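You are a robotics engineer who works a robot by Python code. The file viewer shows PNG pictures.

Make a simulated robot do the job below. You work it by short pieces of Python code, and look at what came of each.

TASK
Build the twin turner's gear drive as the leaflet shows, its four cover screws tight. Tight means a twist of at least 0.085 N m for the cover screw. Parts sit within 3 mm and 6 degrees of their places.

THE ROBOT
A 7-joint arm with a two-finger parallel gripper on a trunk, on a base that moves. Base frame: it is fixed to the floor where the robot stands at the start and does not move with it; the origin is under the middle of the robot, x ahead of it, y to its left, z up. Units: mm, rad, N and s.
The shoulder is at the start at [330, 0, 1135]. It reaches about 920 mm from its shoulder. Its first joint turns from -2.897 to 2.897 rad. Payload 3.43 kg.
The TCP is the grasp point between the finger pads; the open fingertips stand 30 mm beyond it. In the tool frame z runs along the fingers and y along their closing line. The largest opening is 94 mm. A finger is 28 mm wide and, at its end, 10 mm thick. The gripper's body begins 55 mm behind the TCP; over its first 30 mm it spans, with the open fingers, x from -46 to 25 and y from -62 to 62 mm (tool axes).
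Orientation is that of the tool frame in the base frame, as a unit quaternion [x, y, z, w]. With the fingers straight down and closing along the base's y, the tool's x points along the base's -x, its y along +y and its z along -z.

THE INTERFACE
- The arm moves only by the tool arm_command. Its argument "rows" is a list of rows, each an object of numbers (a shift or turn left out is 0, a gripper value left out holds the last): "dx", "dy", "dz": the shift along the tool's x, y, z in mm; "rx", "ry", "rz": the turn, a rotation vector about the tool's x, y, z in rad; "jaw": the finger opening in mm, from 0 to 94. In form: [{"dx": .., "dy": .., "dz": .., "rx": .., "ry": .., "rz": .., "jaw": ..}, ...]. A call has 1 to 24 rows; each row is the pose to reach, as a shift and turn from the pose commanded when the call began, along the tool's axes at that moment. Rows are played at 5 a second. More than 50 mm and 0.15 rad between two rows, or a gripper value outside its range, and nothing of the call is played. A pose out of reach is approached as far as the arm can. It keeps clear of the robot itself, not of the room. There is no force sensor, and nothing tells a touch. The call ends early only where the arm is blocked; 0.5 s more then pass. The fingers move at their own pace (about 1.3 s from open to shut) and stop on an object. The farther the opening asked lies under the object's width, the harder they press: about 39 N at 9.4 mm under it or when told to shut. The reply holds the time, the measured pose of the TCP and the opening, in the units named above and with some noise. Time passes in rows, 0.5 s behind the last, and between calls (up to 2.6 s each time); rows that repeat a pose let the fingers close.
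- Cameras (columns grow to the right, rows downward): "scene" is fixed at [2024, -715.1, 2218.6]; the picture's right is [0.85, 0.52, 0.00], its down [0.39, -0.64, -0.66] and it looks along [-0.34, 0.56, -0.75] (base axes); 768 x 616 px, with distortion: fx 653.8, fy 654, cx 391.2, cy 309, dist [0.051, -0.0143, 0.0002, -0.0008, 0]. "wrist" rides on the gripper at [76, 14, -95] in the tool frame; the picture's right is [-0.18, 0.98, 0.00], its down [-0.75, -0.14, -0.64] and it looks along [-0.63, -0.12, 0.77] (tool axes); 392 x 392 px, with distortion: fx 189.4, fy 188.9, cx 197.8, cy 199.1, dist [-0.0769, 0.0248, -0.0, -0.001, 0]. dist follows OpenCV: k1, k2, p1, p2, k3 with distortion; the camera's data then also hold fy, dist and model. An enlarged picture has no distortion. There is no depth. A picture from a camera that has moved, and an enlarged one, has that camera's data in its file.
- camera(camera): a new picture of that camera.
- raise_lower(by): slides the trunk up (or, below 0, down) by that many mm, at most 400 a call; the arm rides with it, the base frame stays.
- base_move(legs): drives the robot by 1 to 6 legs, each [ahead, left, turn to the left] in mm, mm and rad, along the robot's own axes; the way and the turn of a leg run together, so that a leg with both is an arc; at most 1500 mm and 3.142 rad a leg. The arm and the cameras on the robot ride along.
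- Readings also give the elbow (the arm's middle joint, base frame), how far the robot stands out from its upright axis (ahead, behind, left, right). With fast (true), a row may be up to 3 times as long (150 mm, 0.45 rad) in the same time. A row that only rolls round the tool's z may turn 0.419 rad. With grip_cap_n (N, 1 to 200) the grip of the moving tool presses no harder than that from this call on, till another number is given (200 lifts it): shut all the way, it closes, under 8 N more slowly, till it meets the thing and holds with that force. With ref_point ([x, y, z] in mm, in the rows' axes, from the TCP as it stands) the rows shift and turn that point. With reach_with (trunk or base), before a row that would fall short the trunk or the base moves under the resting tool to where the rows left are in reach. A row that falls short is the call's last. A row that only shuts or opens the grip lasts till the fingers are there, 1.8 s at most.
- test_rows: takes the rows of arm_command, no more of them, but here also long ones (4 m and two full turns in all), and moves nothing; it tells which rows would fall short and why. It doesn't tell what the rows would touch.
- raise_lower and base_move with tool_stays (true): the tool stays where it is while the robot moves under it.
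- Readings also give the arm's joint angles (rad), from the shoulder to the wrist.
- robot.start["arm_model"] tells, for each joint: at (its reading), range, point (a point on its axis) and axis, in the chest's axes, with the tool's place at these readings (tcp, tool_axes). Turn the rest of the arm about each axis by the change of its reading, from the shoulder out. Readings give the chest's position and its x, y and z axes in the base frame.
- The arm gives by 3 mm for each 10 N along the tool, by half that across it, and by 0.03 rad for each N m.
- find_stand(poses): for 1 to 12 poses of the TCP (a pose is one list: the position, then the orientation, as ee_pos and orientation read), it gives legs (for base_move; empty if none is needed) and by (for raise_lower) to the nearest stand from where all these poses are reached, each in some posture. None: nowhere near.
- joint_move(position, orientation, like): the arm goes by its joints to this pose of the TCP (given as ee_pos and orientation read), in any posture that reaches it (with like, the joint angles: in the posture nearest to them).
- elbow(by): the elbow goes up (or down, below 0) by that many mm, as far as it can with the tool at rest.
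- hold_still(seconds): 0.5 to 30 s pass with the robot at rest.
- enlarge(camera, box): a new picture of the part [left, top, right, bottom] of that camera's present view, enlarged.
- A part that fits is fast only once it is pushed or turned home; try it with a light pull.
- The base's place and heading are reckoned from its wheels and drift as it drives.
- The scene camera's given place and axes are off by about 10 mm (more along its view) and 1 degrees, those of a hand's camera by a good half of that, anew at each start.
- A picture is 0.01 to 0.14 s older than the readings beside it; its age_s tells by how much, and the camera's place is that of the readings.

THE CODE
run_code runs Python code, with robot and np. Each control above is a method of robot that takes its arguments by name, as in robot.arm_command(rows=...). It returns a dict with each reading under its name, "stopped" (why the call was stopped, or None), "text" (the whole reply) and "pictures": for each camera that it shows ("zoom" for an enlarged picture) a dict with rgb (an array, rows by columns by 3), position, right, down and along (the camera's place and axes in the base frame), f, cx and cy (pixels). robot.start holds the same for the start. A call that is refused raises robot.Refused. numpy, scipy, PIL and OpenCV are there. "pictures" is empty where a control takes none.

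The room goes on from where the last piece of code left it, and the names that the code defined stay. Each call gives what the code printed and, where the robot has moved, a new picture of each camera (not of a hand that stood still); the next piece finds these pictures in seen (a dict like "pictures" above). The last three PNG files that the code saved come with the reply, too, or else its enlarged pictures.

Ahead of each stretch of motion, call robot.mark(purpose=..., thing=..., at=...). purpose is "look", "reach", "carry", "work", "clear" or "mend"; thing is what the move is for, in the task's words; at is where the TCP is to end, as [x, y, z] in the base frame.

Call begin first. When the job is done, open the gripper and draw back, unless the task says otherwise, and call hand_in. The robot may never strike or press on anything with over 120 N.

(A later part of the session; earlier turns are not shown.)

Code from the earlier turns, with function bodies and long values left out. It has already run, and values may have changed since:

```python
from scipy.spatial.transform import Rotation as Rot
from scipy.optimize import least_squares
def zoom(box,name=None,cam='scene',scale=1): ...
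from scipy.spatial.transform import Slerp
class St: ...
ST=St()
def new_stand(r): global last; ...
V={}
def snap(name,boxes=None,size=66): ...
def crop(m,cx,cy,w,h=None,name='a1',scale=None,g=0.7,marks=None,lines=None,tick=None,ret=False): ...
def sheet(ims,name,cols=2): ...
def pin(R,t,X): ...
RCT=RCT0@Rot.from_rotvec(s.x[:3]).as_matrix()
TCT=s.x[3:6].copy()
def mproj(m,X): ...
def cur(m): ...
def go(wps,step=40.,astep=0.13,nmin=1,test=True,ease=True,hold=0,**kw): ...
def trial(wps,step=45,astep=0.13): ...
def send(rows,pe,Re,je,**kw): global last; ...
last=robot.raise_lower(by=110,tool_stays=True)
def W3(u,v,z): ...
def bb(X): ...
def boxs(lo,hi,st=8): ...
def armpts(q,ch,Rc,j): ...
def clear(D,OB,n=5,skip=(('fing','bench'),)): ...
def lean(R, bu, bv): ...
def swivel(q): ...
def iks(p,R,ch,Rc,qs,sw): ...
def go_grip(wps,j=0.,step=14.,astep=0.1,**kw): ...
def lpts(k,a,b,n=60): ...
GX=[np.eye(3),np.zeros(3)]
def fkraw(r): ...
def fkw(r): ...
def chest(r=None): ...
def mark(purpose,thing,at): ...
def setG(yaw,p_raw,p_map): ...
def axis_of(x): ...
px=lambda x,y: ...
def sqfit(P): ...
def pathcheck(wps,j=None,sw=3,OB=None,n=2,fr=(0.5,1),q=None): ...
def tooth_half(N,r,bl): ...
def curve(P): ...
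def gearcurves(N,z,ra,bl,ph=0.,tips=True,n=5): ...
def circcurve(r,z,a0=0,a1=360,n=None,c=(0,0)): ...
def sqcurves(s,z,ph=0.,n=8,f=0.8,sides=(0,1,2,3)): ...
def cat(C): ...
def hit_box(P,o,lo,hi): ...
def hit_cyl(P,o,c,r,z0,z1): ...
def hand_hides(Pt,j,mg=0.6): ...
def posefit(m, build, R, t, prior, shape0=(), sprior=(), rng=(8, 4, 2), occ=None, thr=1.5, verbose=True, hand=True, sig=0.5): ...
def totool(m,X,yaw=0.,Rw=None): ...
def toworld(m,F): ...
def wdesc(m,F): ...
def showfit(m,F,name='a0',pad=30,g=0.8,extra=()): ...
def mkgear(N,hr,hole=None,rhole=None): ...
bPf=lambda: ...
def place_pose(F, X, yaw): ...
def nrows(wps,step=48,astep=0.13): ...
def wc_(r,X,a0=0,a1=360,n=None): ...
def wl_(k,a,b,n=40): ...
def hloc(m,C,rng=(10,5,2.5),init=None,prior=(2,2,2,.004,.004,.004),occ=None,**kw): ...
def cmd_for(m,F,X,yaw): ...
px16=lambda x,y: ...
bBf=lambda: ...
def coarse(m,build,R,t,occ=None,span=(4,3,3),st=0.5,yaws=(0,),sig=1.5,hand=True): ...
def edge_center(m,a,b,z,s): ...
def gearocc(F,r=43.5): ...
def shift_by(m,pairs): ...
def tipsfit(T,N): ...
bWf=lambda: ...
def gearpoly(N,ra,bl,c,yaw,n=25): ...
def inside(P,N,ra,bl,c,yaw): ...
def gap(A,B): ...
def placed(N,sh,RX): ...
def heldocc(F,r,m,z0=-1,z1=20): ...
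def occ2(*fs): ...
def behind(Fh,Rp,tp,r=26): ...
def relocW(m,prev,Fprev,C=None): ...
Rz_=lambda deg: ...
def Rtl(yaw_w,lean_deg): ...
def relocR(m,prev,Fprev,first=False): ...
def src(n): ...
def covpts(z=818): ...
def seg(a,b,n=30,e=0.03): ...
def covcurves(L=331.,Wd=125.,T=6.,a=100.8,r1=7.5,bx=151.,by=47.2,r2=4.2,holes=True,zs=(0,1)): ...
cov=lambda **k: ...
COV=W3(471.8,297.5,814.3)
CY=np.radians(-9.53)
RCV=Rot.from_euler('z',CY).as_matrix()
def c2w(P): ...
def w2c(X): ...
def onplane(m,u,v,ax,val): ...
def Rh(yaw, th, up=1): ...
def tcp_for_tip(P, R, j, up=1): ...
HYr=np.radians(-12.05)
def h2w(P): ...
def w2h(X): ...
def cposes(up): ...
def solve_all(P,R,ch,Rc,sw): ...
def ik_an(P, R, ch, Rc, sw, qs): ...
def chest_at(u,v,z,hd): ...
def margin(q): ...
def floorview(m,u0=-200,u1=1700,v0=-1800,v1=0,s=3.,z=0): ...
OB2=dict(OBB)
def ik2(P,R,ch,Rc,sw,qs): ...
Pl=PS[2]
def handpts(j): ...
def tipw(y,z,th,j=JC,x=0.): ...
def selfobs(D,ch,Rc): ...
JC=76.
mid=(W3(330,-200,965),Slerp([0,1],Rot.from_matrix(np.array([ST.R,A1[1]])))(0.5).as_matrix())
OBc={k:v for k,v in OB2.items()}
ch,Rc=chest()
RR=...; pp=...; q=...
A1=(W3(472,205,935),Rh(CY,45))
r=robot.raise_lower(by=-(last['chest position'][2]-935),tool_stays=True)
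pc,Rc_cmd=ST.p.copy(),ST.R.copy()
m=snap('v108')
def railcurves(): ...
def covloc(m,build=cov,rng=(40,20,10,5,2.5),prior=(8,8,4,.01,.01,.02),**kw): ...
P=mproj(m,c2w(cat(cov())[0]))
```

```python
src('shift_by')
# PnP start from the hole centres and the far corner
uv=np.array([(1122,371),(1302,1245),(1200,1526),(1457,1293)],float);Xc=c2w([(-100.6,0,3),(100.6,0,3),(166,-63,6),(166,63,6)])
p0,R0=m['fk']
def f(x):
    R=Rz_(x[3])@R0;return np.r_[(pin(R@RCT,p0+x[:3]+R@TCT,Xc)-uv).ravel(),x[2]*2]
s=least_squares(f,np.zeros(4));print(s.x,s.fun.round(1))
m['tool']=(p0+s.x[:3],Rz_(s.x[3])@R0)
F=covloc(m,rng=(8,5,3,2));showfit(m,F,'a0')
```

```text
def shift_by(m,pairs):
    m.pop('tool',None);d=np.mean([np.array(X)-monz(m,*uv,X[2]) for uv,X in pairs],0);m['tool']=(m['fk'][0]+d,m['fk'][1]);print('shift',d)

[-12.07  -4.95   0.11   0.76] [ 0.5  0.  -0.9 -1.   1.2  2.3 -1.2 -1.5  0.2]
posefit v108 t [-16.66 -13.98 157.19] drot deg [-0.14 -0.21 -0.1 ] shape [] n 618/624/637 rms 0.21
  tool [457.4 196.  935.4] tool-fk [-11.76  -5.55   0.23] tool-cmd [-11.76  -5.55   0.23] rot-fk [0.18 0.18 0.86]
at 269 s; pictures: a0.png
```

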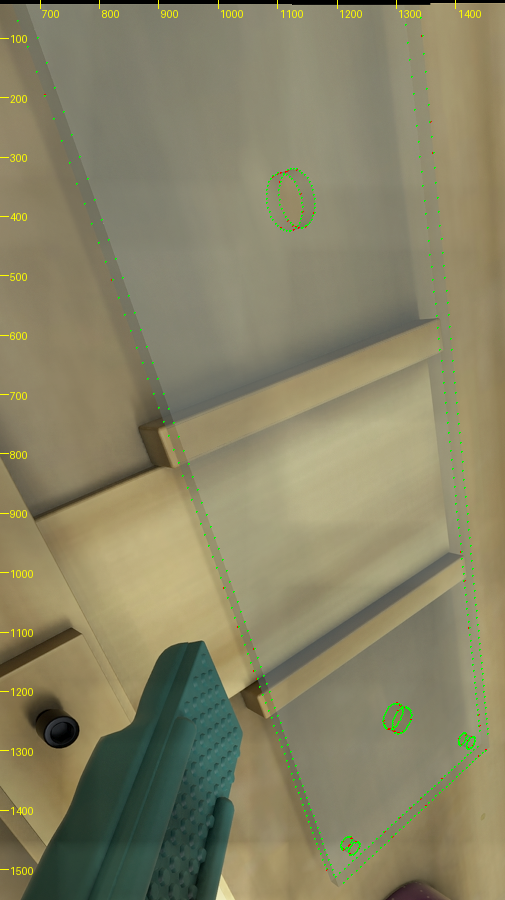

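```python
def regG(m):
    dy=Rot.from_matrix(m['tool'][1]@m['fk'][1].T).as_rotvec()[2];gy=np.arctan2(GX[0][1,0],GX[0][0,0])
    praw=GX[0].T@(m['fk'][0]-GX[1]);pc=GX[0].T@(ST.p-GX[1]);Rcm=GX[0].T@ST.R;G0=(GX[0].copy(),GX[1].copy())
    setG(gy+dy,praw,np.r_[m['tool'][0][:2],m['fk'][0][2]]);ST.p=GX[0]@pc+GX[1];ST.R=GX[0]@Rcm
    for k in ('fk','cmd'): m[k]=(GX[0]@(G0[0].T@(m[k][0]-G0[1]))+GX[1],GX[0]@G0[0].T@m[k][1])
    print('G yaw',np.degrees(gy+dy),GX[1],'tool-fk',m['tool'][0]-m['fk'][0],'shoulder',bb(chest()[0]))
regG(m)
tw=lambda y,z,th,j=JC:tipw(y,z,th,j)
path=[tw(-76,-2.5,38),tw(-40,-2.5,28),tw(4,-2.5,19),tw(2,-1,16),tw(40,-8.5,14)]
print(trial(path,14,0.06))
path2=path+[(W3(472,290,900),Rh(CY,20)),(W3(420,230,1005),Rh(CY,5)),(W3(210,90,1010),Rh(HYr,0)),(h2w((0,-58,50)),Rh(HYr,0)),Pl]
print(trial(path2))
ch,Rc=chest();q=np.array(last['joint angles'])
for sw in (35,50):
  for P,R in path2:
    q,e=ik2(P,R,ch,Rc,sw,q);D=armpts(q,ch,Rc,JC if P[2]<895 and bb(P)[0]>400 else 10)
    print(sw,bb(P),q.round(2),round(e,1),clear(D,{k:v for k,v in OB2.items() if k not in('housing','shafts')},2),selfobs(D,ch,Rc))
```

```text
G yaw 2.1023546144757015 [ -4.49 -58.59   0.  ] tool-fk [0.   0.   0.23] shoulder [ 599.7 -477.1  998. ]
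every row is in reach
every row is in reach
35 [471.9 227.4 868.1] [ 1.14  1.94 -1.97  1.35 -2.02  0.81 -0.26] 0.0 [(6.3, 'fing', 'blk'), (6.9, 'fing', 'scr')] (125.2, 'upper', 'head')
35 [471.9 253.5 868.3] [ 1.12  1.89 -1.96  1.35 -2.33  0.82 -0.06] 0.0 [(7.0, 'fing', 'board'), (12.4, 'body', 'scr')] (125.7, 'upper', 'head')
35 [471.8 288.8 867. ] [ 1.08  1.81 -1.96  1.27 -2.59  0.81  0.08] 0.0 [(7.0, 'fing', 'board'), (20.1, 'body', 'scr')] (125.7, 'upper', 'head')
35 [471.8 283.9 867.7] [ 1.09  1.81 -1.96  1.33 -2.69  0.85  0.16] 0.0 [(8.3, 'fing', 'board'), (14.2, 'body', 'scr')] (126.3, 'upper', 'head')
35 [471.8 320.  859.6] [ 1.03  1.74 -1.96  1.15 -2.74  0.76  0.14] 0.0 [(0.3, 'fing', 'board'), (12.1, 'body', 'board')] (125.4, 'upper', 'head')
35 [472. 290. 900.] [ 1.09  1.87 -1.94  1.26 -2.48  0.79 -0.01] 0.0 [(53.3, 'body', 'scr'), (58.5, 'body', 'blk')] (124.7, 'upper', 'head')
35 [ 420.  230. 1005.] [ 1.1   2.   -1.83  1.56 -2.72  1.1   0.21] 0.0 [(127.0, 'body', 'scr'), (136.3, 'body', 'blk')] (121.6, 'upper', 'head')
35 [ 210.   90. 1010.] [ 0.59  1.98 -1.85  1.54 -2.7   1.63  0.24] 0.0 [(111.5, 'fing', 'teal'), (144.5, 'body', 'tcup')] (108.4, 'upper', 'head')
35 [  2.4 -56.8 944.5] [-0.05  1.75 -1.91  0.97 -2.76  1.76  0.18] 0.0 [(96.0, 'body', 'bench'), (120.2, 'flange', 'bench')] (72.2, 'upper', 'head')
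35 [  2.4 -56.8 897.5] [-0.07  1.67 -1.93  0.94 -2.8   1.75  0.23] 0.0 [(49.0, 'body', 'bench'), (81.8, 'flange', 'bench')] (72.3, 'upper', 'head')
50 [471.9 227.4 868.1] [ 1.03  2.08 -2.25  1.34 -1.88  0.64 -0.16] 0.0 [(6.3, 'fing', 'blk'), (6.9, 'fing', 'scr')] (118.6, 'upper', 'head')
50 [471.9 253.5 868.3] [ 1.01  2.02 -2.21  1.34 -2.24  0.69  0.11] 0.0 [(7.0, 'fing', 'board'), (12.4, 'body', 'scr')] (119.3, 'upper', 'head')
50 [471.8 288.8 867. ] [ 0.98  1.94 -2.21  1.26 -2.52  0.73  0.28] 0.0 [(7.0, 'fing', 'board'), (20.1, 'body', 'scr')] (119.8, 'upper', 'head')
50 [471.8 283.9 867.7] [ 0.98  1.93 -2.2   1.32 -2.63  0.79  0.37] 0.0 [(8.3, 'fing', 'board'), (14.2, 'body', 'scr')] (120.2, 'upper', 'head')
50 [471.8 320.  859.6] [ 0.93  1.85 -2.21  1.13 -2.67  0.71  0.34] 0.0 [(0.3, 'fing', 'board'), (12.1, 'body', 'board')] (120.3, 'upper', 'head')
50 [472. 290. 900.] [ 0.99  1.99 -2.19  1.24 -2.4   0.69  0.18] 0.0 [(53.3, 'body', 'scr'), (58.5, 'body', 'blk')] (118.9, 'upper', 'head')
50 [ 420.  230. 1005.] [ 0.99  2.16 -2.07  1.55 -2.63  1.02  0.41] 0.0 [(127.0, 'body', 'scr'), (136.3, 'body', 'blk')] (115.1, 'upper', 'head')
50 [ 210.   90. 1010.] [ 0.48  2.13 -2.11  1.5  -2.51  1.52  0.41] 0.0 [(111.5, 'fing', 'teal'), (144.5, 'body', 'tcup')] (106.8, 'upper', 'head')
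50 [  2.4 -56.8 944.5] [-0.14  1.85 -2.2   0.92 -2.49  1.67  0.29] 0.0 [(96.0, 'body', 'bench'), (120.2, 'flange', 'bench')] (55.5, 'upper', 'head')
50 [  2.4 -56.8 897.5] [-0.16  1.76 -2.21  0.88 -2.53  1.66  0.34] 0.0 [(49.0, 'body', 'bench'), (81.8, 'flange', 'bench')] (54.1, 'upper', 'head')
at 269 s; pictures: scene, wrist
```

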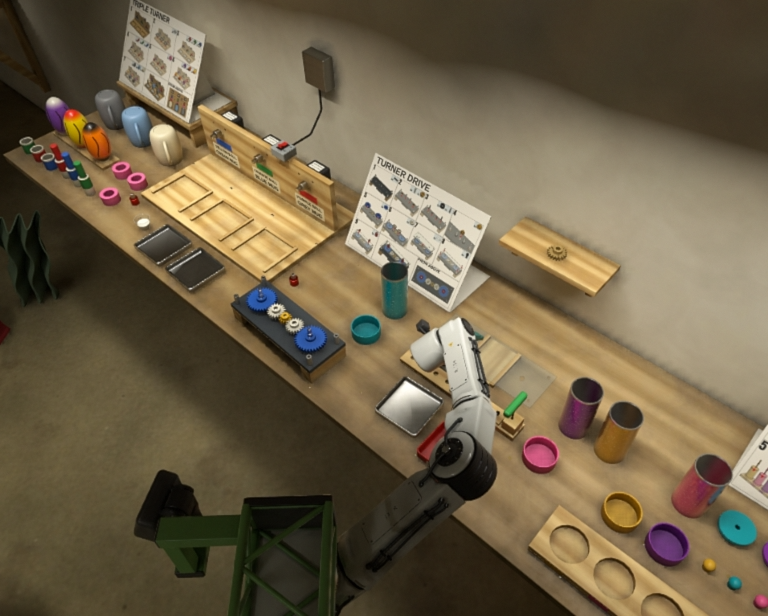

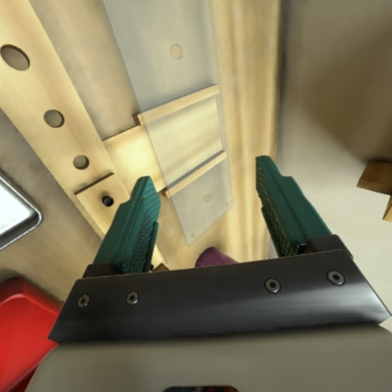

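```python
P,R=tw(-75,3,41)
go([(P+[0,0,14],R),(P,R,None,9)],22,0.06)
m=snap('v109');F=covloc(m,rng=(20,10,5,2.5));
def tip(m,j=None):
    p,R=cur(m);j=m['grip'] if j is None else j
    return w2c(p+R@[0,-(j/2+10),30]).round(2),'th %.2f'%np.degrees(np.arcsin(-R[2,2])),'roll %.2f'%np.degrees(R[2,0]),'yaw %.2f'%np.degrees(np.arctan2(-R[1,0],-R[0,0])-CY)
print(tip(m),swivel(m['q']));crop(m,1000,1000,1400,1500,'a0',scale=0.7,lines=[F['uv']])
```

```text
t=270.3 stopped=None fk=[1658.33  242.51  871.89] ee=[1672.7, 239.5, 872.4] fk-cmd=[-2.02  1.09 -1.32] rot(mrad,tool)=[ 1.55  6.14 -3.56] grip=75.5 q=[1.154, 1.89, -1.89, 1.292, -1.951, 0.86, -0.41] trunk=[-192.0, 418.0]
posefit v109 t [-0.74 -0.44 86.88] drot deg [-0.09 -0.13  0.11] shape [] n 488/500/505 rms 0.26
  tool [471.7 232.2 871.6] tool-fk [ 1.97 -0.2  -0.26] tool-cmd [-0.05  0.89 -1.58] rot-fk [ 0.11  0.12 -0.11]
(array([ -0.36, -73.96,   1.61]), 'th 41.00', 'roll 0.21', 'yaw 0.29') (np.float64(29.058048806276727), np.float64(568.954174880478))
at 270 s; pictures: scene, wrist, a0.png
```

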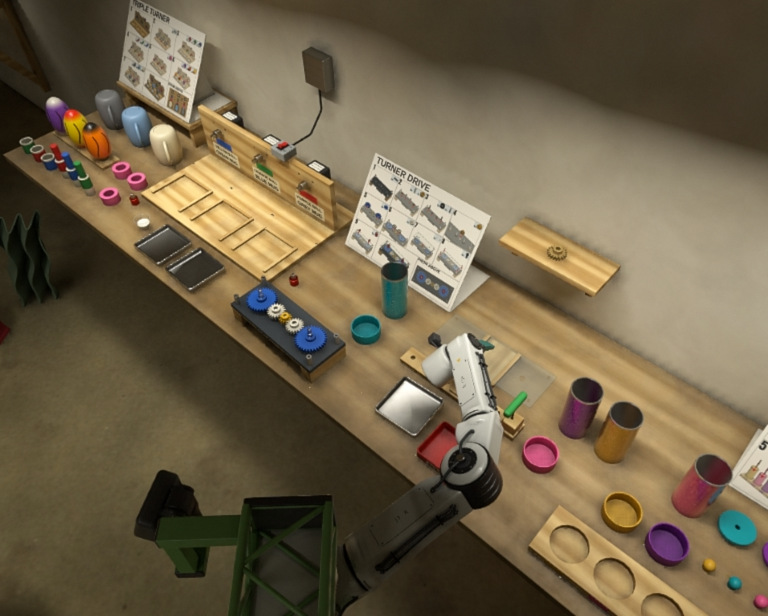

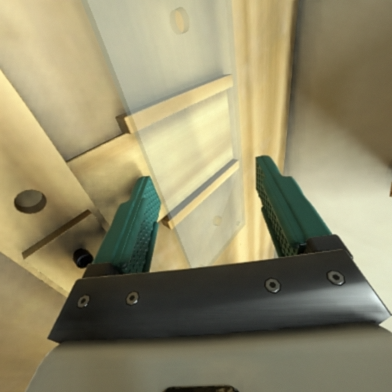

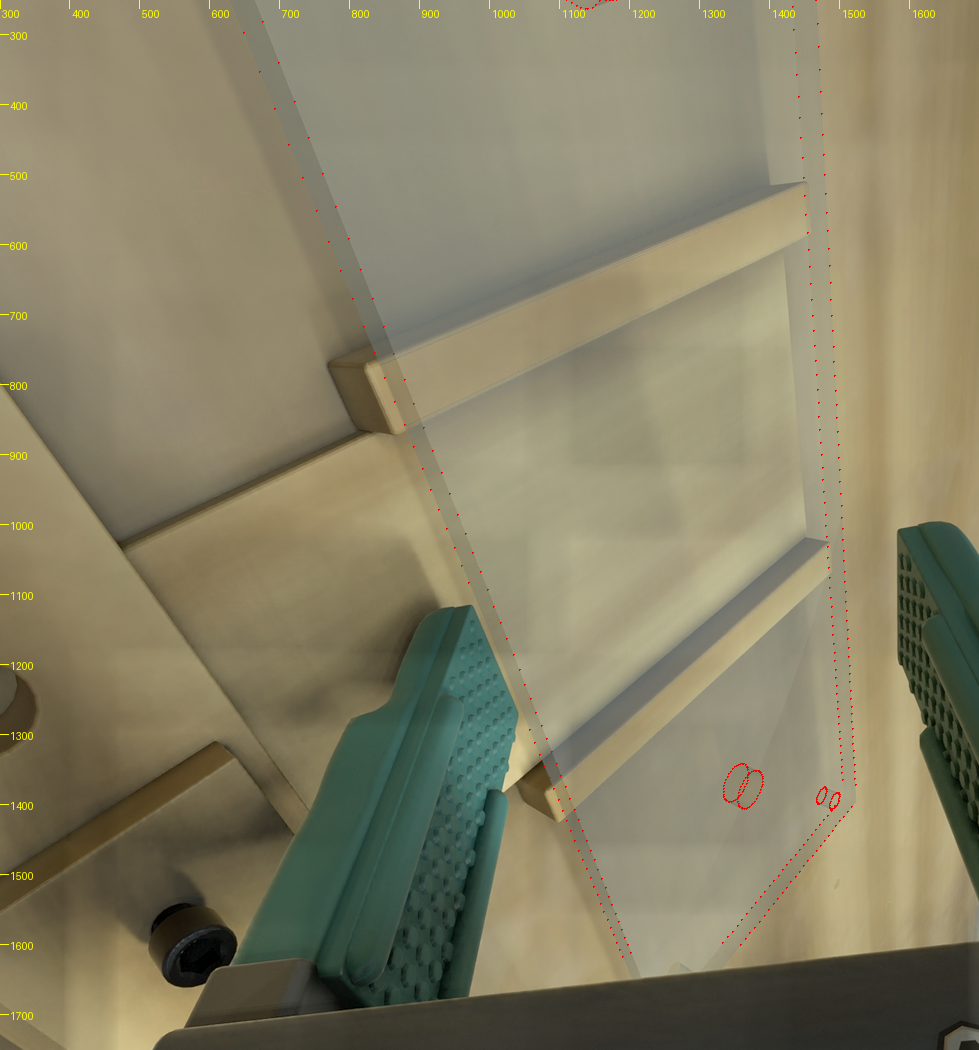

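```python
off=np.array([0.,0.6,-1.2])
def twc(y,z,th,j=JC,x=0.): P,R=tipw(y,z,th,j,x);return P-off,R
wp=[twc(-70,-3.3,40),twc(-40,-3.5,30),twc(2.2,-3.5,19),twc(-2.5,-3.5,17.5)]
q=np.array(last['joint angles'])
for P,R in wp:
    q,e=ik2(P+off,R,*chest(),33,q);print(clear(armpts(q,*chest(),JC),OB2,3))
mark('work','cover',wp[-1][0])
go([wp[0]+(None,5),wp[1]+(None,7),wp[2]+(None,7),wp[3]+(None,3)],7,0.06,hold=2)
m=snap('v110');print(swivel(m['q']));crop(m,1000,1000,1400,1500,'a0',scale=0.7)
```

```text
[(6.2, 'fing', 'board'), (10.8, 'fing', 'blk'), (12.1, 'fing', 'scr')]
[(6.0, 'fing', 'board'), (14.8, 'body', 'scr'), (17.3, 'body', 'blk')]
[(6.0, 'fing', 'board'), (18.8, 'body', 'scr'), (21.4, 'body', 'blk')]
[(6.0, 'fing', 'board'), (13.5, 'body', 'scr'), (15.4, 'body', 'blk')]
 t=273.2 stopped=None fk=[1667.65  291.39  866.  ] ee=[1684.3, 289.1, 866.1] fk-cmd=[-0.89  1.78 -0.8 ] rot(mrad,tool)=[-0.4   1.84 -2.2 ] grip=75.5 q=[1.105, 1.794, -1.92, 1.33, -2.662, 0.852, 0.101] trunk=[-192.0, 418.0]
(np.float64(32.64034667482217), np.float64(581.5878334893129))
at 273 s; pictures: scene, wrist, a0.png
```

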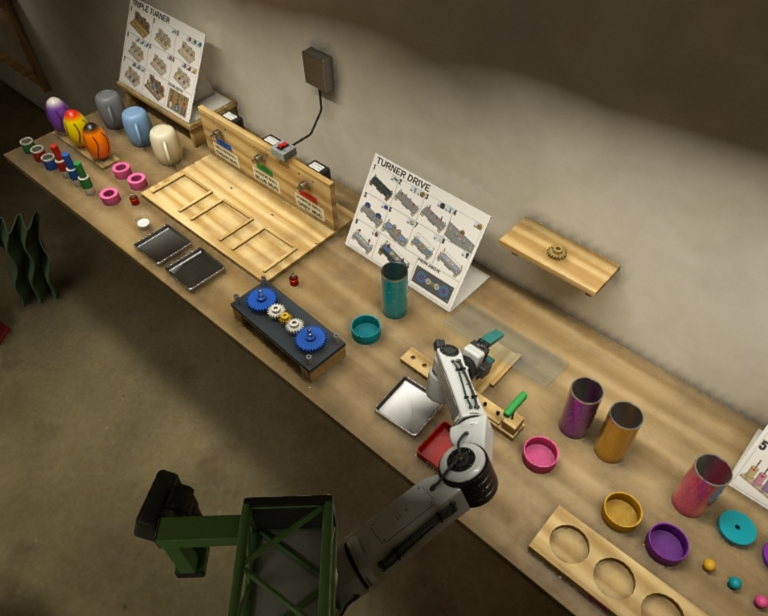

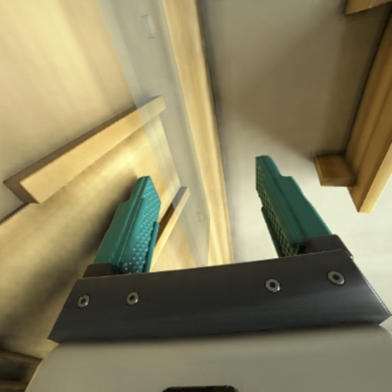

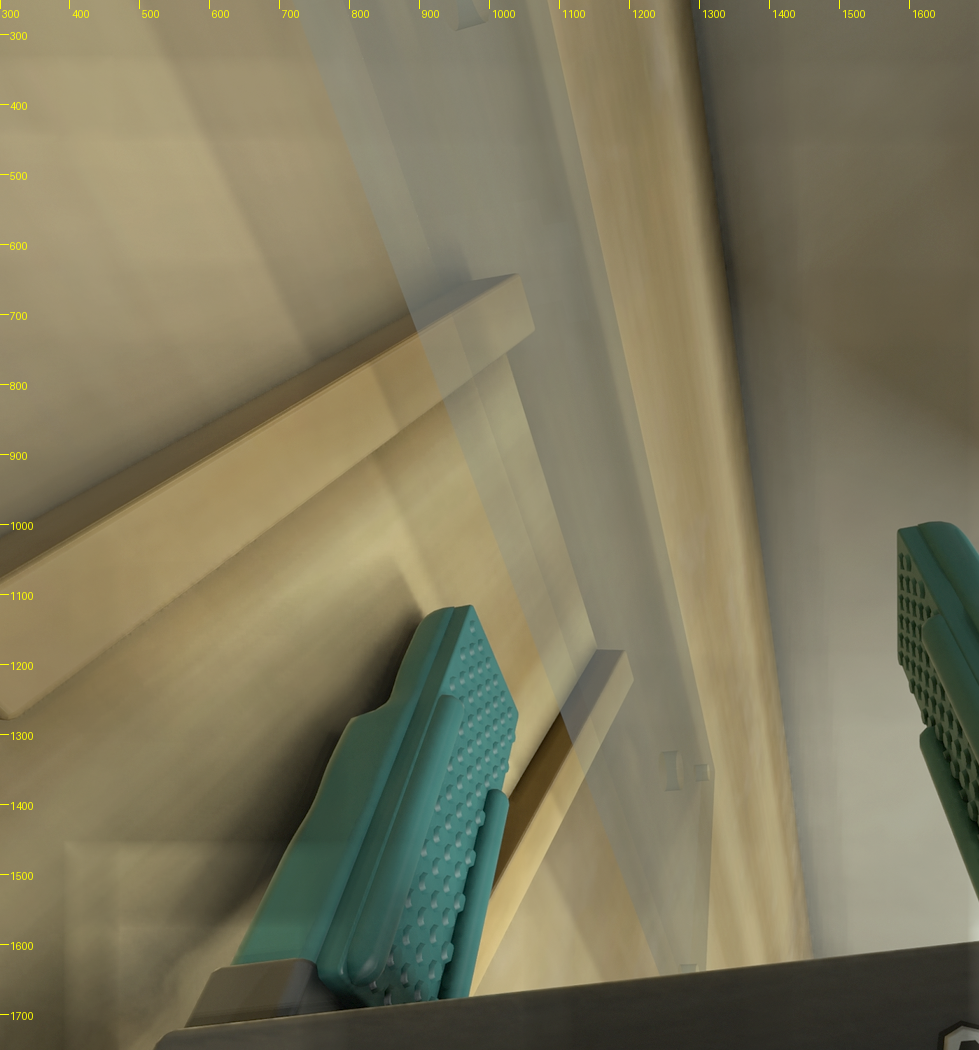

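```python
def rails(xo=56.,xi=44.,zt=-.3,ye=65.5,zb=-9.5,z0=-14.2,yb=65.5):
    C=seg((-xo,-64,zt),(-xo,64,zt),40)+seg((-xi,-64,zt),(-xi,64,zt),40)+seg((xo,-64,zt),(xo,64,zt),40)+seg((xi,-64,zt),(xi,64,zt),40)
    C+=seg((-xo,-64,z0),(-xo,60,z0),30)+seg((xi,-64,zb),(xi,60,zb),30)
    for s in (-1,1): C+=seg((s*xo,ye,zt),(s*xi,ye,zt),12,.15)+seg((s*xo,-ye,zt),(s*xi,-ye,zt),12,.15)
    C+=seg((-30,yb,zb),(42,yb,zb),30)
    return C
m9=V['v109'];R,t=totool(m9,COV,CY)
F=posefit(m9,rails,R,t,(1e-3,)*3+(1e-6,)*3,(56,44,-.3,65.5,-9.5,-14.2,65.5),(1,1,1,1,2,1,2),rng=(6,3,2),thr=0.4);RS=F['shape'];showfit(m9,F,'a1')
m=V['v110'];m['tool']=(m['fk'][0]+V['v109']['tool'][0]-V['v109']['fk'][0],m['fk'][1])
F=covloc(m,lambda:rails(*RS),rng=(14,7,3,2),prior=(2,2,2,.004,.004,.004));print(tip(m))
def tipped(s,yc=65.):
    b=63+s-yc;ph=np.arcsin(14.2/b);Rr=Rot.from_euler('x',-ph).as_matrix();return RCV@Rr,c2w(np.array([0,yc,0])+Rr@[0,s-yc,0])
best=None
for s_ in (68,70,72,75,78,82):
    Rw,X=tipped(s_);R,t=totool(m,X,Rw=Rw)
    G=posefit(m,cov,R,t,(2,2,1,.02,.004,.02),rng=(10,5,2.5),thr=0.4)
    if best is None or G['n']>best['n']: best=G
G=best;Rw,X=toworld(m,G);print(w2c(X),np.degrees(Rot.from_matrix(RCV.T@Rw).as_rotvec()),'front lower edge',w2c(X+Rw@[0,-63,0]),'back',w2c(X+Rw@[0,63,0]))
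crop(m,900,850,1400,1700,'a0',scale=0.65,lines=[F['uv'],G['uv']])
```

```text
posefit v109 t [-0.74 -0.44 86.88] drot deg [-0. -0.  0.] shape [ 55.96  44.52  -0.19  65.79  -9.9  -15.12  65.87] n 258/273/298 rms 0.35
posefit v110 t [  0.   -44.72  30.37] drot deg [-0.22 -0.2  -0.04] shape [] n 173/191/241 rms 0.38
  tool [472.  281.8 866. ] tool-fk [ 1.2  -0.28  0.02] tool-cmd [ 0.31  1.5  -0.78] rot-fk [0.25 0.17 0.04]
(array([ 0.  , -1.25, -2.79]), 'th 17.26', 'roll 0.12', 'yaw 0.18')
posefit v110 t [  1.39 -25.16  93.92] drot deg [ 0.18 -0.    0.48] shape [] n 421/437/519 rms 0.29
posefit v110 t [  1.37 -25.17  93.94] drot deg [-0.19  0.    0.48] shape [] n 417/436/519 rms 0.28
posefit v110 t [ -0.27 -25.3   98.04] drot deg [-0.39 -0.02 -0.98] shape [] n 277/380/522 rms 0.55
posefit v110 t [  0.54 -25.   102.15] drot deg [-1.21 -0.14 -0.38] shape [] n 229/370/541 rms 0.59
posefit v110 t [ -0.37 -24.08 106.87] drot deg [ 0.09 -0.01  0.42] shape [] n 250/381/571 rms 0.68
posefit v110 t [  0.27 -24.   113.42] drot deg [ 0.6  -0.24 -0.59] shape [] n 284/401/596 rms 0.61
[-1.59 66.48 -0.17] [-12.24   0.05   0.48] front lower edge [-1.06  4.92 13.19] back [ -2.12 128.05 -13.53]
at 273 s; pictures: a1.png, a0.png
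```

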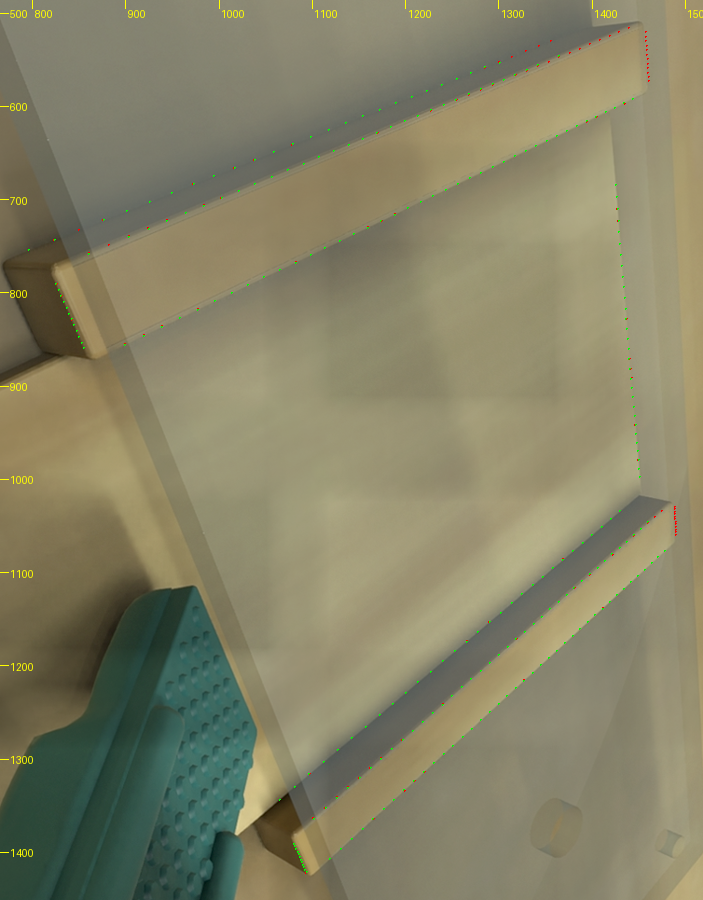

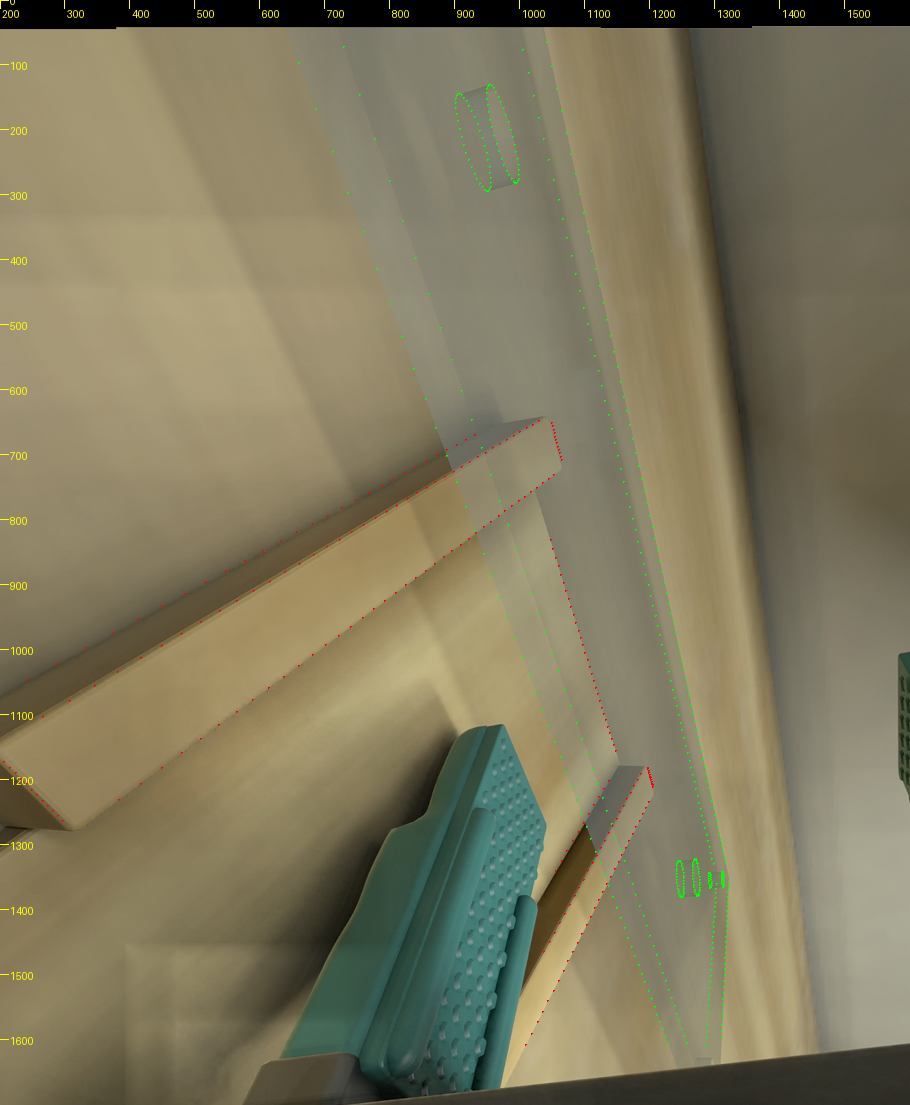

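```python
off=np.array([0.3,1.2,-0.9]);Rerr=V['v110']['tool'][1]@V['v110']['cmd'][1].T
def twc(y,z,th,j=JC,x=-4.,yaw=0.45):
    R=Rh(CY+np.radians(yaw),th);P=tcp_for_tip(c2w((x,y,z)),R,j);return P-off,Rerr.T@R
wp=[twc(10,-5.5,15.5,x=-2),twc(25,-7.7,13.5),twc(40,-8.3,13)]
mark('reach','cover',wp[-1][0])
go(wp,7,0.06)
m=snap('v111');m['tool']=(m['fk'][0]+V['v110']['tool'][0]-V['v110']['fk'][0],V['v110']['tool'][1]@V['v110']['fk'][1].T@m['fk'][1])
F=covloc(m,lambda:rails(*RS),rng=(10,5,3,2),prior=(2,2,2,.004,.004,.004));print(tip(m),swivel(m['q']))
R,t=totool(m,X,Rw=Rw);G=posefit(m,cov,R,t,(2,2,1,.02,.004,.02),rng=(10,5,2.5),thr=0.4);Rw,X=toworld(m,G)
print(w2c(X),np.degrees(Rot.from_matrix(RCV.T@Rw).as_rotvec()),'front lower edge',w2c(X+Rw@[0,-63,0]),'in tool',G['t']+G['R']@[0,-63,0])
crop(m,900,900,1400,1700,'a0',scale=0.65,lines=[F['uv'],G['uv']])
```

```text
t=274.9 stopped=None fk=[1670.35  327.13  859.8 ] ee=[1687.8, 323.6, 859.6] fk-cmd=[-0.42 -0.23 -0.62] rot(mrad,tool)=[ 4.1 -0.6 -0.5] grip=75.4 q=[1.04, 1.724, -1.918, 1.166, -2.773, 0.785, 0.12] trunk=[-192.0, 418.0]
posefit v111 t [ -3.24 -48.96  -9.63] drot deg [ 0.39 -0.24  0.32] shape [] n 159/171/189 rms 0.51
  tool [468.8 318.4 859.6] tool-fk [ 1.46  0.64 -0.17] tool-cmd [ 1.04  0.41 -0.79] rot-fk [-0.09  0.47 -0.29]
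(array([-3.26, 38.81, -8.1 ]), 'th 13.65', 'roll 0.30', 'yaw -0.04') (np.float64(32.39097689965849), np.float64(615.8403503061605))
posefit v111 t [ -1.6  -33.35  55.46] drot deg [-0.38  0.27 -0.21] shape [] n 354/380/458 rms 0.29
[-1.6  66.93 -0.18] [-12.62   0.3    0.24] front lower edge [-1.3   5.46 13.59] in tool [ -1.87 -34.48  -7.53]
at 275 s; pictures: scene, wrist, a0.png
```

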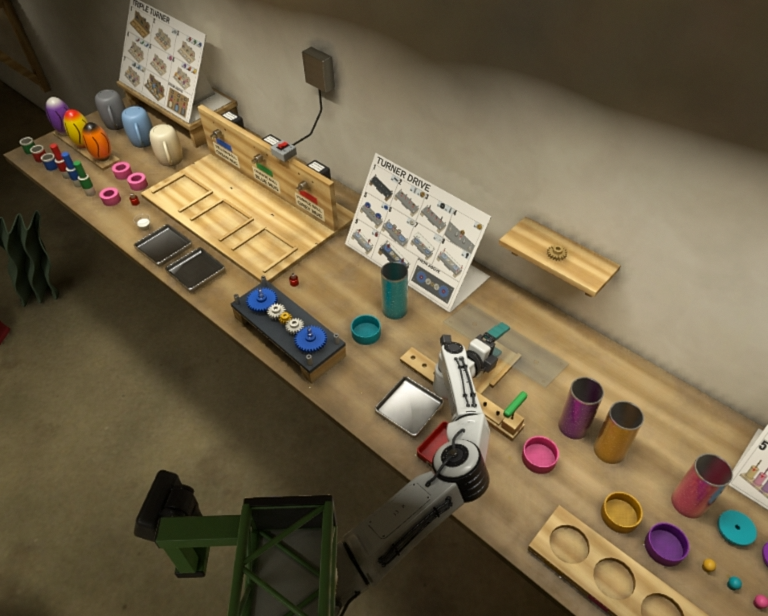

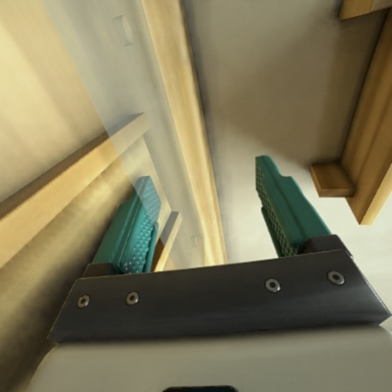

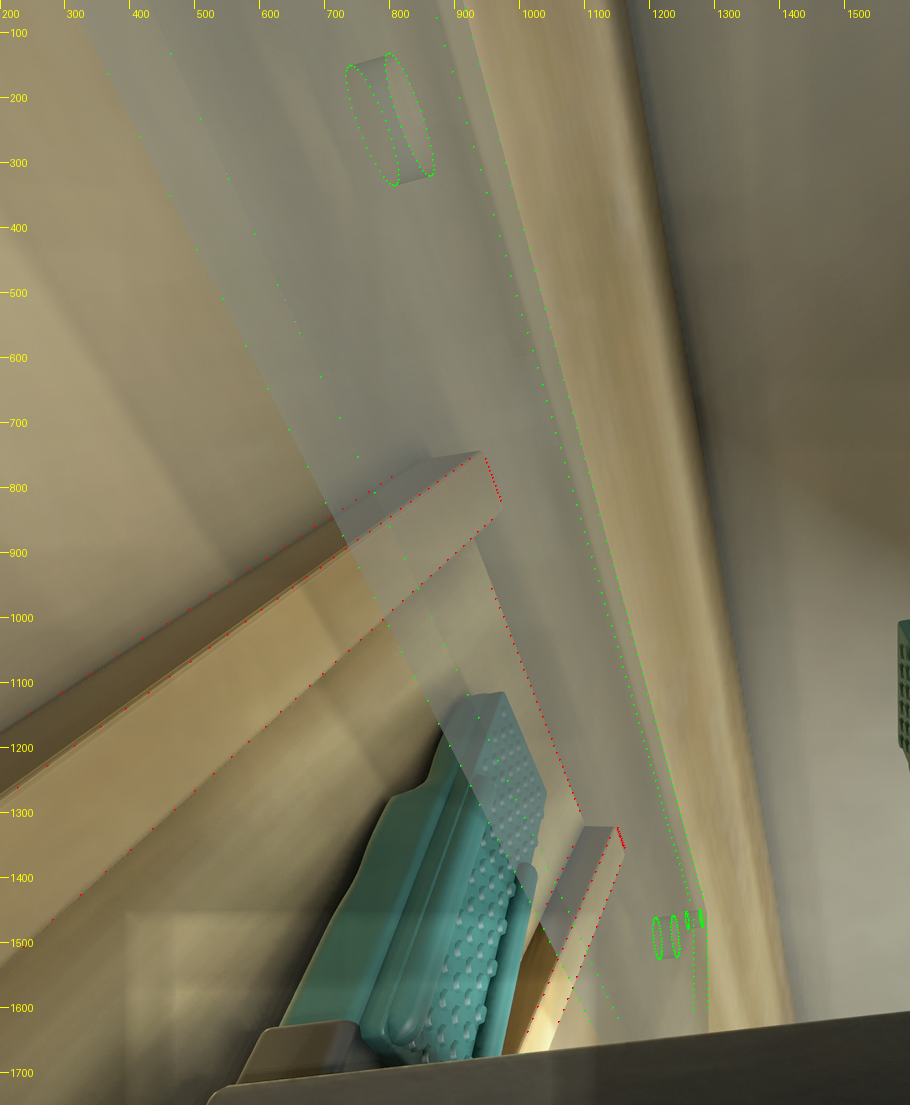

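```python
m=V['v111'];pt,Rt=m['tool'];pc,Rcm=m['cmd']
Bk=toworld(m,G)[1]+toworld(m,G)[0]@[0,63,0];Bt=Rt.T@(Bk-pt);print(w2c(Bk),Bt)
rows=[];js=[66,56,46,36,26,16,8]
for i,j in enumerate(js):
    f=(i+1)/len(js);dth=np.radians(13.0*f)
    Rn=Rt@Rot.from_euler('x',dth).as_matrix()
    yb=(Bt[1]+75.4/2)*(1-f)+2.3*f-max(j,10.6)/2
    P=Bk-Rn@[Bt[0],yb,Bt[2]]
    Pc=P+(pc-pt);Rc_=Rn@Rt.T@Rcm
    d=ST.R.T@(Pc-ST.p);rv=Rot.from_matrix(ST.R.T@Rc_).as_rotvec()
    rows.append(dict(dx=d[0],dy=d[1],dz=d[2],rx=rv[0],ry=rv[1],rz=rv[2],jaw=float(j)))
    print(j,'th %.1f'%np.degrees(np.arcsin(-Rn[2,2])),w2c(P).round(1),'tip',w2c(P+Rn@[0,-j/2-10,30]).round(1),'tip if jaw 25 late',w2c(P+Rn@[0,-min(j+25,75.4)/2-10,30]).round(1)[2],'body',w2c(P+Rn@[0,-48,-55]).round(1)[2])
rows.append(dict(rows[-1],jaw=0.))
print(robot.test_rows(rows=rows)['text'])
```

```text
[ -1.9  128.41 -13.94] [ -1.34 -32.23 118.45]
66 th 15.5 [-3.  21.8 44.7] tip [-3.2 39.2 -4.8] tip if jaw 25 late -9.3 body 13.1
56 th 17.4 [-3.  22.4 43.8] tip [-3.2 39.6 -1.4] tip if jaw 25 late -10.7 body 14.4
46 th 19.2 [-3.  22.8 42.9] tip [-3.2 40.2  1.9] tip if jaw 25 late -10.0 body 15.7
36 th 21.1 [-3. 23. 42.] tip [-3.2 41.   5.1] tip if jaw 25 late -6.5 body 17.0
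26 th 22.9 [-3.  23.1 41.2] tip [-3.2 41.8  8.4] tip if jaw 25 late -3.1 body 18.5
16 th 24.8 [-3.  23.1 40.5] tip [-3.2 42.8 11.6] tip if jaw 25 late 0.2 body 20.0
8 th 26.6 [-3.  23.9 41.9] tip [-3.1 44.4 15.9] tip if jaw 25 late 4.7 body 23.6
every row is in reach
at 275 s; pictures: scene, wrist
```

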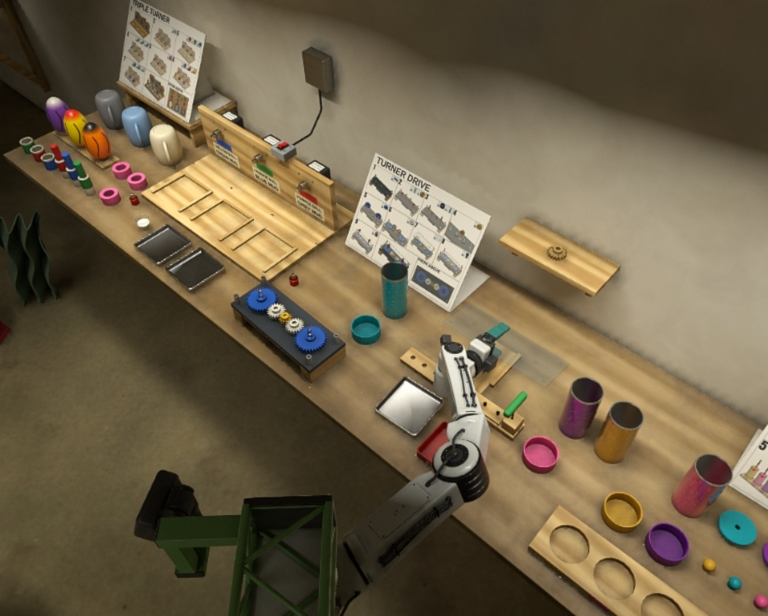

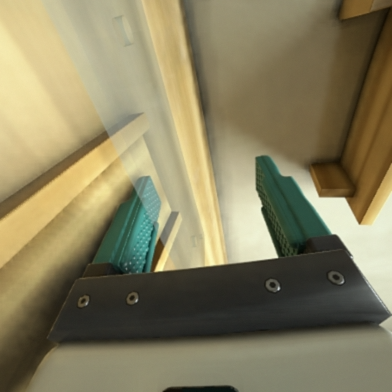

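```python
mark('reach','cover',Pc)
send(rows,Pc,Rc_,0.)
m=snap('v112');crop(m,1150,900,1400,1700,'a0',scale=0.65)
zz=zoom([425,295,565,415],'a1')
```

```text
t=277.1 stopped=None fk=[1669.5   331.23  854.65] ee=[1688.3, 328.9, 854.9] fk-cmd=[-1.76  0.93 -2.31] rot(mrad,tool)=[ 0.15 -2.83 -0.93] grip=10.4 q=[1.005, 1.756, -1.941, 0.988, -2.285, 0.674, -0.274] trunk=[-192.0, 418.0]
at 277 s; pictures: scene, wrist, a0.png, a1.png
```

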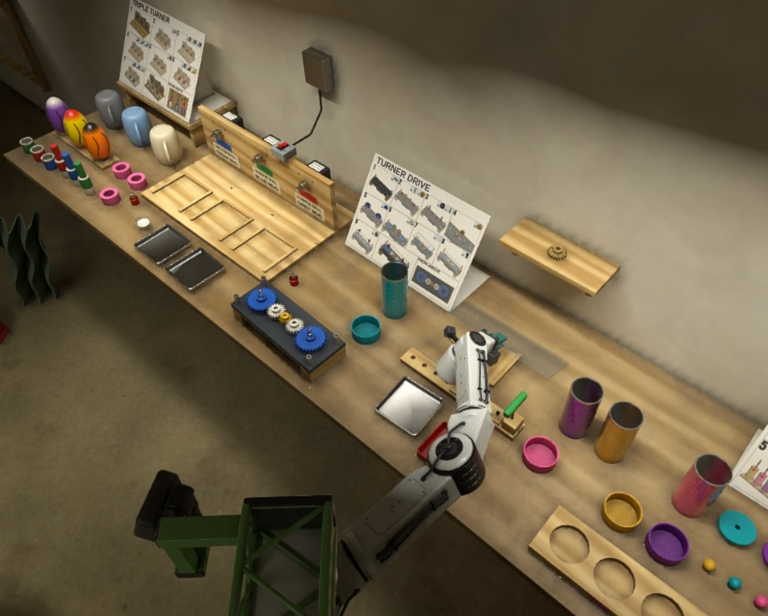

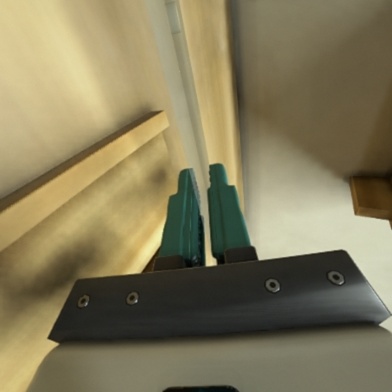

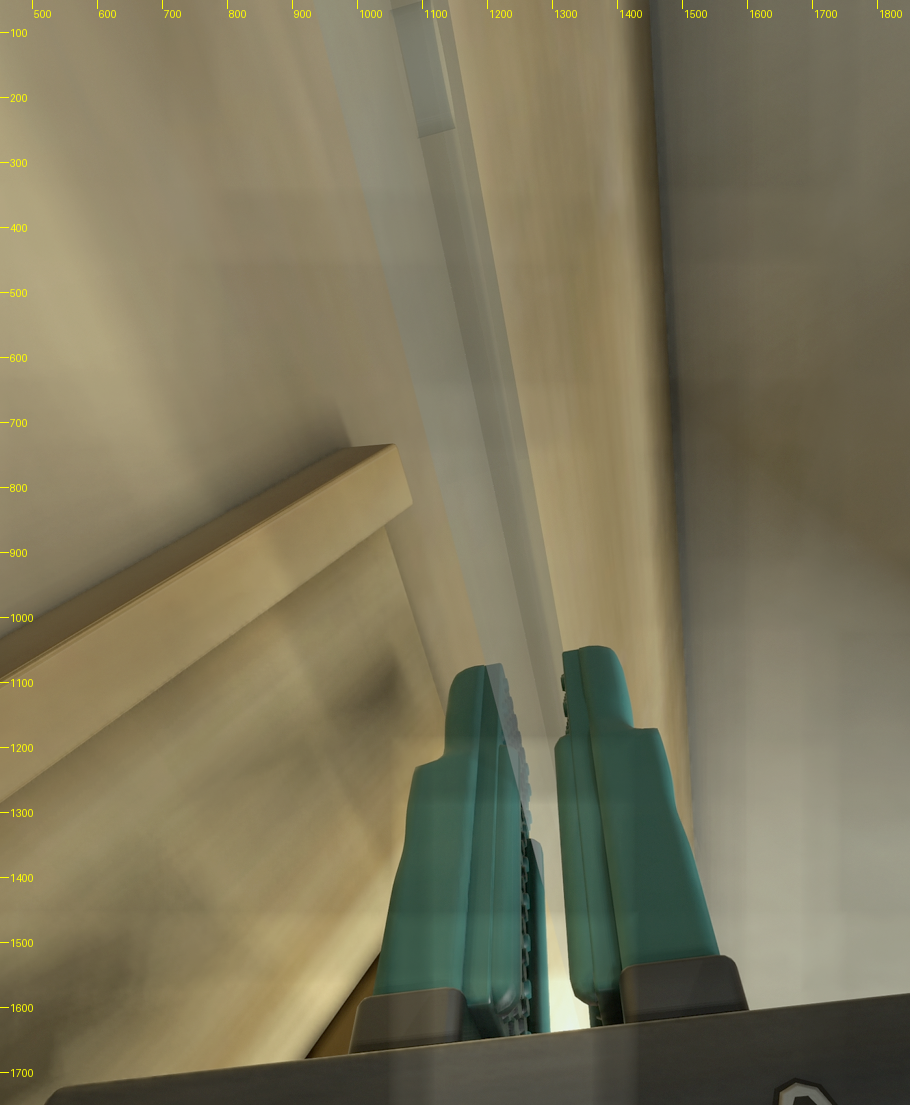

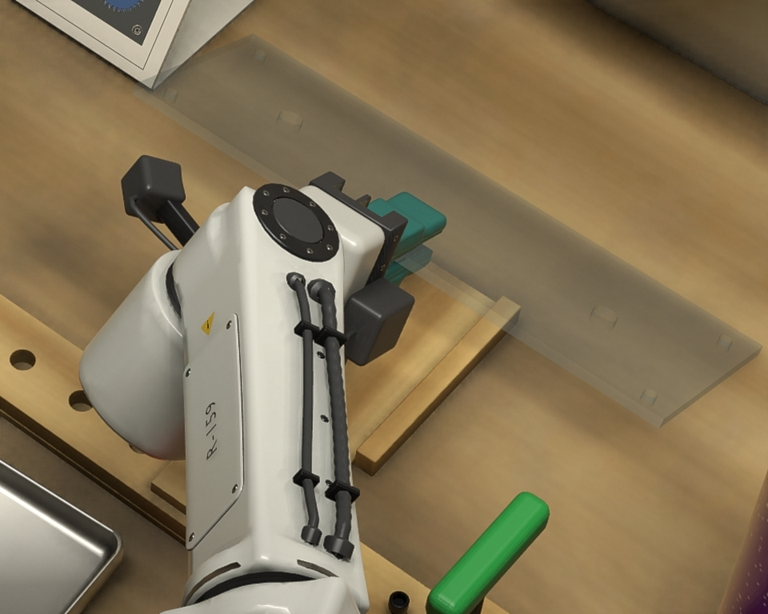

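```python
m=V['v112']
RCt=np.array([[-1,0,0],[0,0,1],[0,1,0.]])  # cover axes in tool frame
def covhand(m,R0=RCt,t0=(-1.6,-3,55.5),rng=(10,5,2.5,1.5),prior=(3,3,1,.02,.02,.02)):
    G=posefit(m,cov,R0,np.array(t0,float),prior,rng=rng,thr=0.35);print('  rot(cover axes)',np.degrees(Rot.from_matrix(RCt.T@G['R']).as_rotvec()).round(2),'front lower edge',(G['t']+G['R']@[0,-63,0]).round(2));return G
G=covhand(m);GH=G
ims=[crop(m,1070,200,330,ret=True,scale=2.2,g='auto',lines=[G['uv'],G['e']]),crop(m,1250,1130,330,ret=True,scale=2.2,g='auto',lines=[G['uv'],G['e']])];sheet(ims,'a0',2)
def covbox(G): return boxs((-166,-63,0),(166,63,6),6)@G['R'].T+G['t']
carry=[(W3(468,308,900),Rh(CY,20)),(W3(450,250,975),Rh(CY,8)),(W3(370,150,1005),Rh(CY,2)),(W3(200,20,1000),Rh(HYr,0)),(h2w((0,-55.5,68)),Rh(HYr,0))]
pp,RR=ST.p,ST.R;q=np.array(last['joint angles'])
for w in carry:
    for f in (.5,1):
        Ri=Slerp([0,1],Rot.from_matrix(np.array([RR,w[1]])))(f).as_matrix();P=pp+(w[0]-pp)*f
        q,e=ik2(P,Ri,*chest(),35,q);D=armpts(q,*chest(),10);D['cov']=covbox(G)@Ri.T+P
        print(bb(P),q.round(2),clear(D,OB2,2),selfobs(D,*chest()))
    pp,RR=w
print(nrows(carry,34,0.05),trial(carry,34,0.05))
```

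```text
posefit v112 t [-1.92 -2.89 54.48] drot deg [-0.1  -0.13 -0.41] shape [] n 192/192/202 rms 0.27
  rot(cover axes) [-0.1  -0.13 -0.41] front lower edge [-1.47 -2.78 -8.52]
[467.9 314.4 878.5] [ 1.03  1.82 -1.97  1.08 -2.36  0.69 -0.15] [(25.7, 'cov', 'leaf0'), (25.7, 'cov', 'leaf1')] (123.6, 'upper', 'head')
[468. 308. 900.] [ 1.05  1.85 -1.95  1.15 -2.44  0.74 -0.07] [(26.0, 'cov', 'leaf1'), (26.2, 'cov', 'leaf2')] (123.7, 'upper', 'head')
[459.  279.  937.5] [ 1.1   1.91 -1.9   1.35 -2.6   0.87  0.1 ] [(25.3, 'cov', 'leaf1'), (27.5, 'cov', 'leaf2')] (124.0, 'upper', 'head')
[450. 250. 975.] [ 1.14  1.96 -1.86  1.52 -2.71  1.01  0.2 ] [(55.6, 'cov', 'leaf2'), (72.6, 'cov', 'leaf1')] (124.1, 'upper', 'head')
[410. 200. 990.] [ 1.1   2.   -1.82  1.68 -2.73  1.2   0.26] [(51.6, 'cov', 'teal'), (90.7, 'cov', 'key')] (121.8, 'upper', 'head')
[ 370.  150. 1005.] [ 1.04  2.03 -1.79  1.79 -2.74  1.39  0.29] [(34.1, 'cov', 'teal'), (124.5, 'cov', 'key')] (118.6, 'upper', 'head')
[ 285.    85.  1002.5] [ 0.81  2.02 -1.8   1.79 -2.7   1.63  0.3 ] [(38.3, 'cov', 'teal'), (92.6, 'cam', 'shafts')] (112.4, 'upper', 'head')
[ 200.   20. 1000.] [ 0.54  2.   -1.83  1.69 -2.66  1.82  0.3 ] [(56.0, 'body', 'housing'), (68.6, 'body', 'shafts')] (107.5, 'upper', 'head')
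[101.2 -17.1 981.2] [ 0.25  1.91 -1.9   1.4  -2.68  1.83  0.25] [(37.3, 'body', 'housing'), (39.3, 'fing', 'shafts')] (106.6, 'upper', 'head')
[  2.5 -54.3 962.5] [-0.04  1.78 -1.9   0.98 -2.75  1.75  0.15] [(28.8, 'fing', 'shafts'), (39.3, 'cov', 'shafts')] (73.3, 'upper', 'head')
24 every row is in reach
at 277 s; pictures: scene, wrist, a0.png
```

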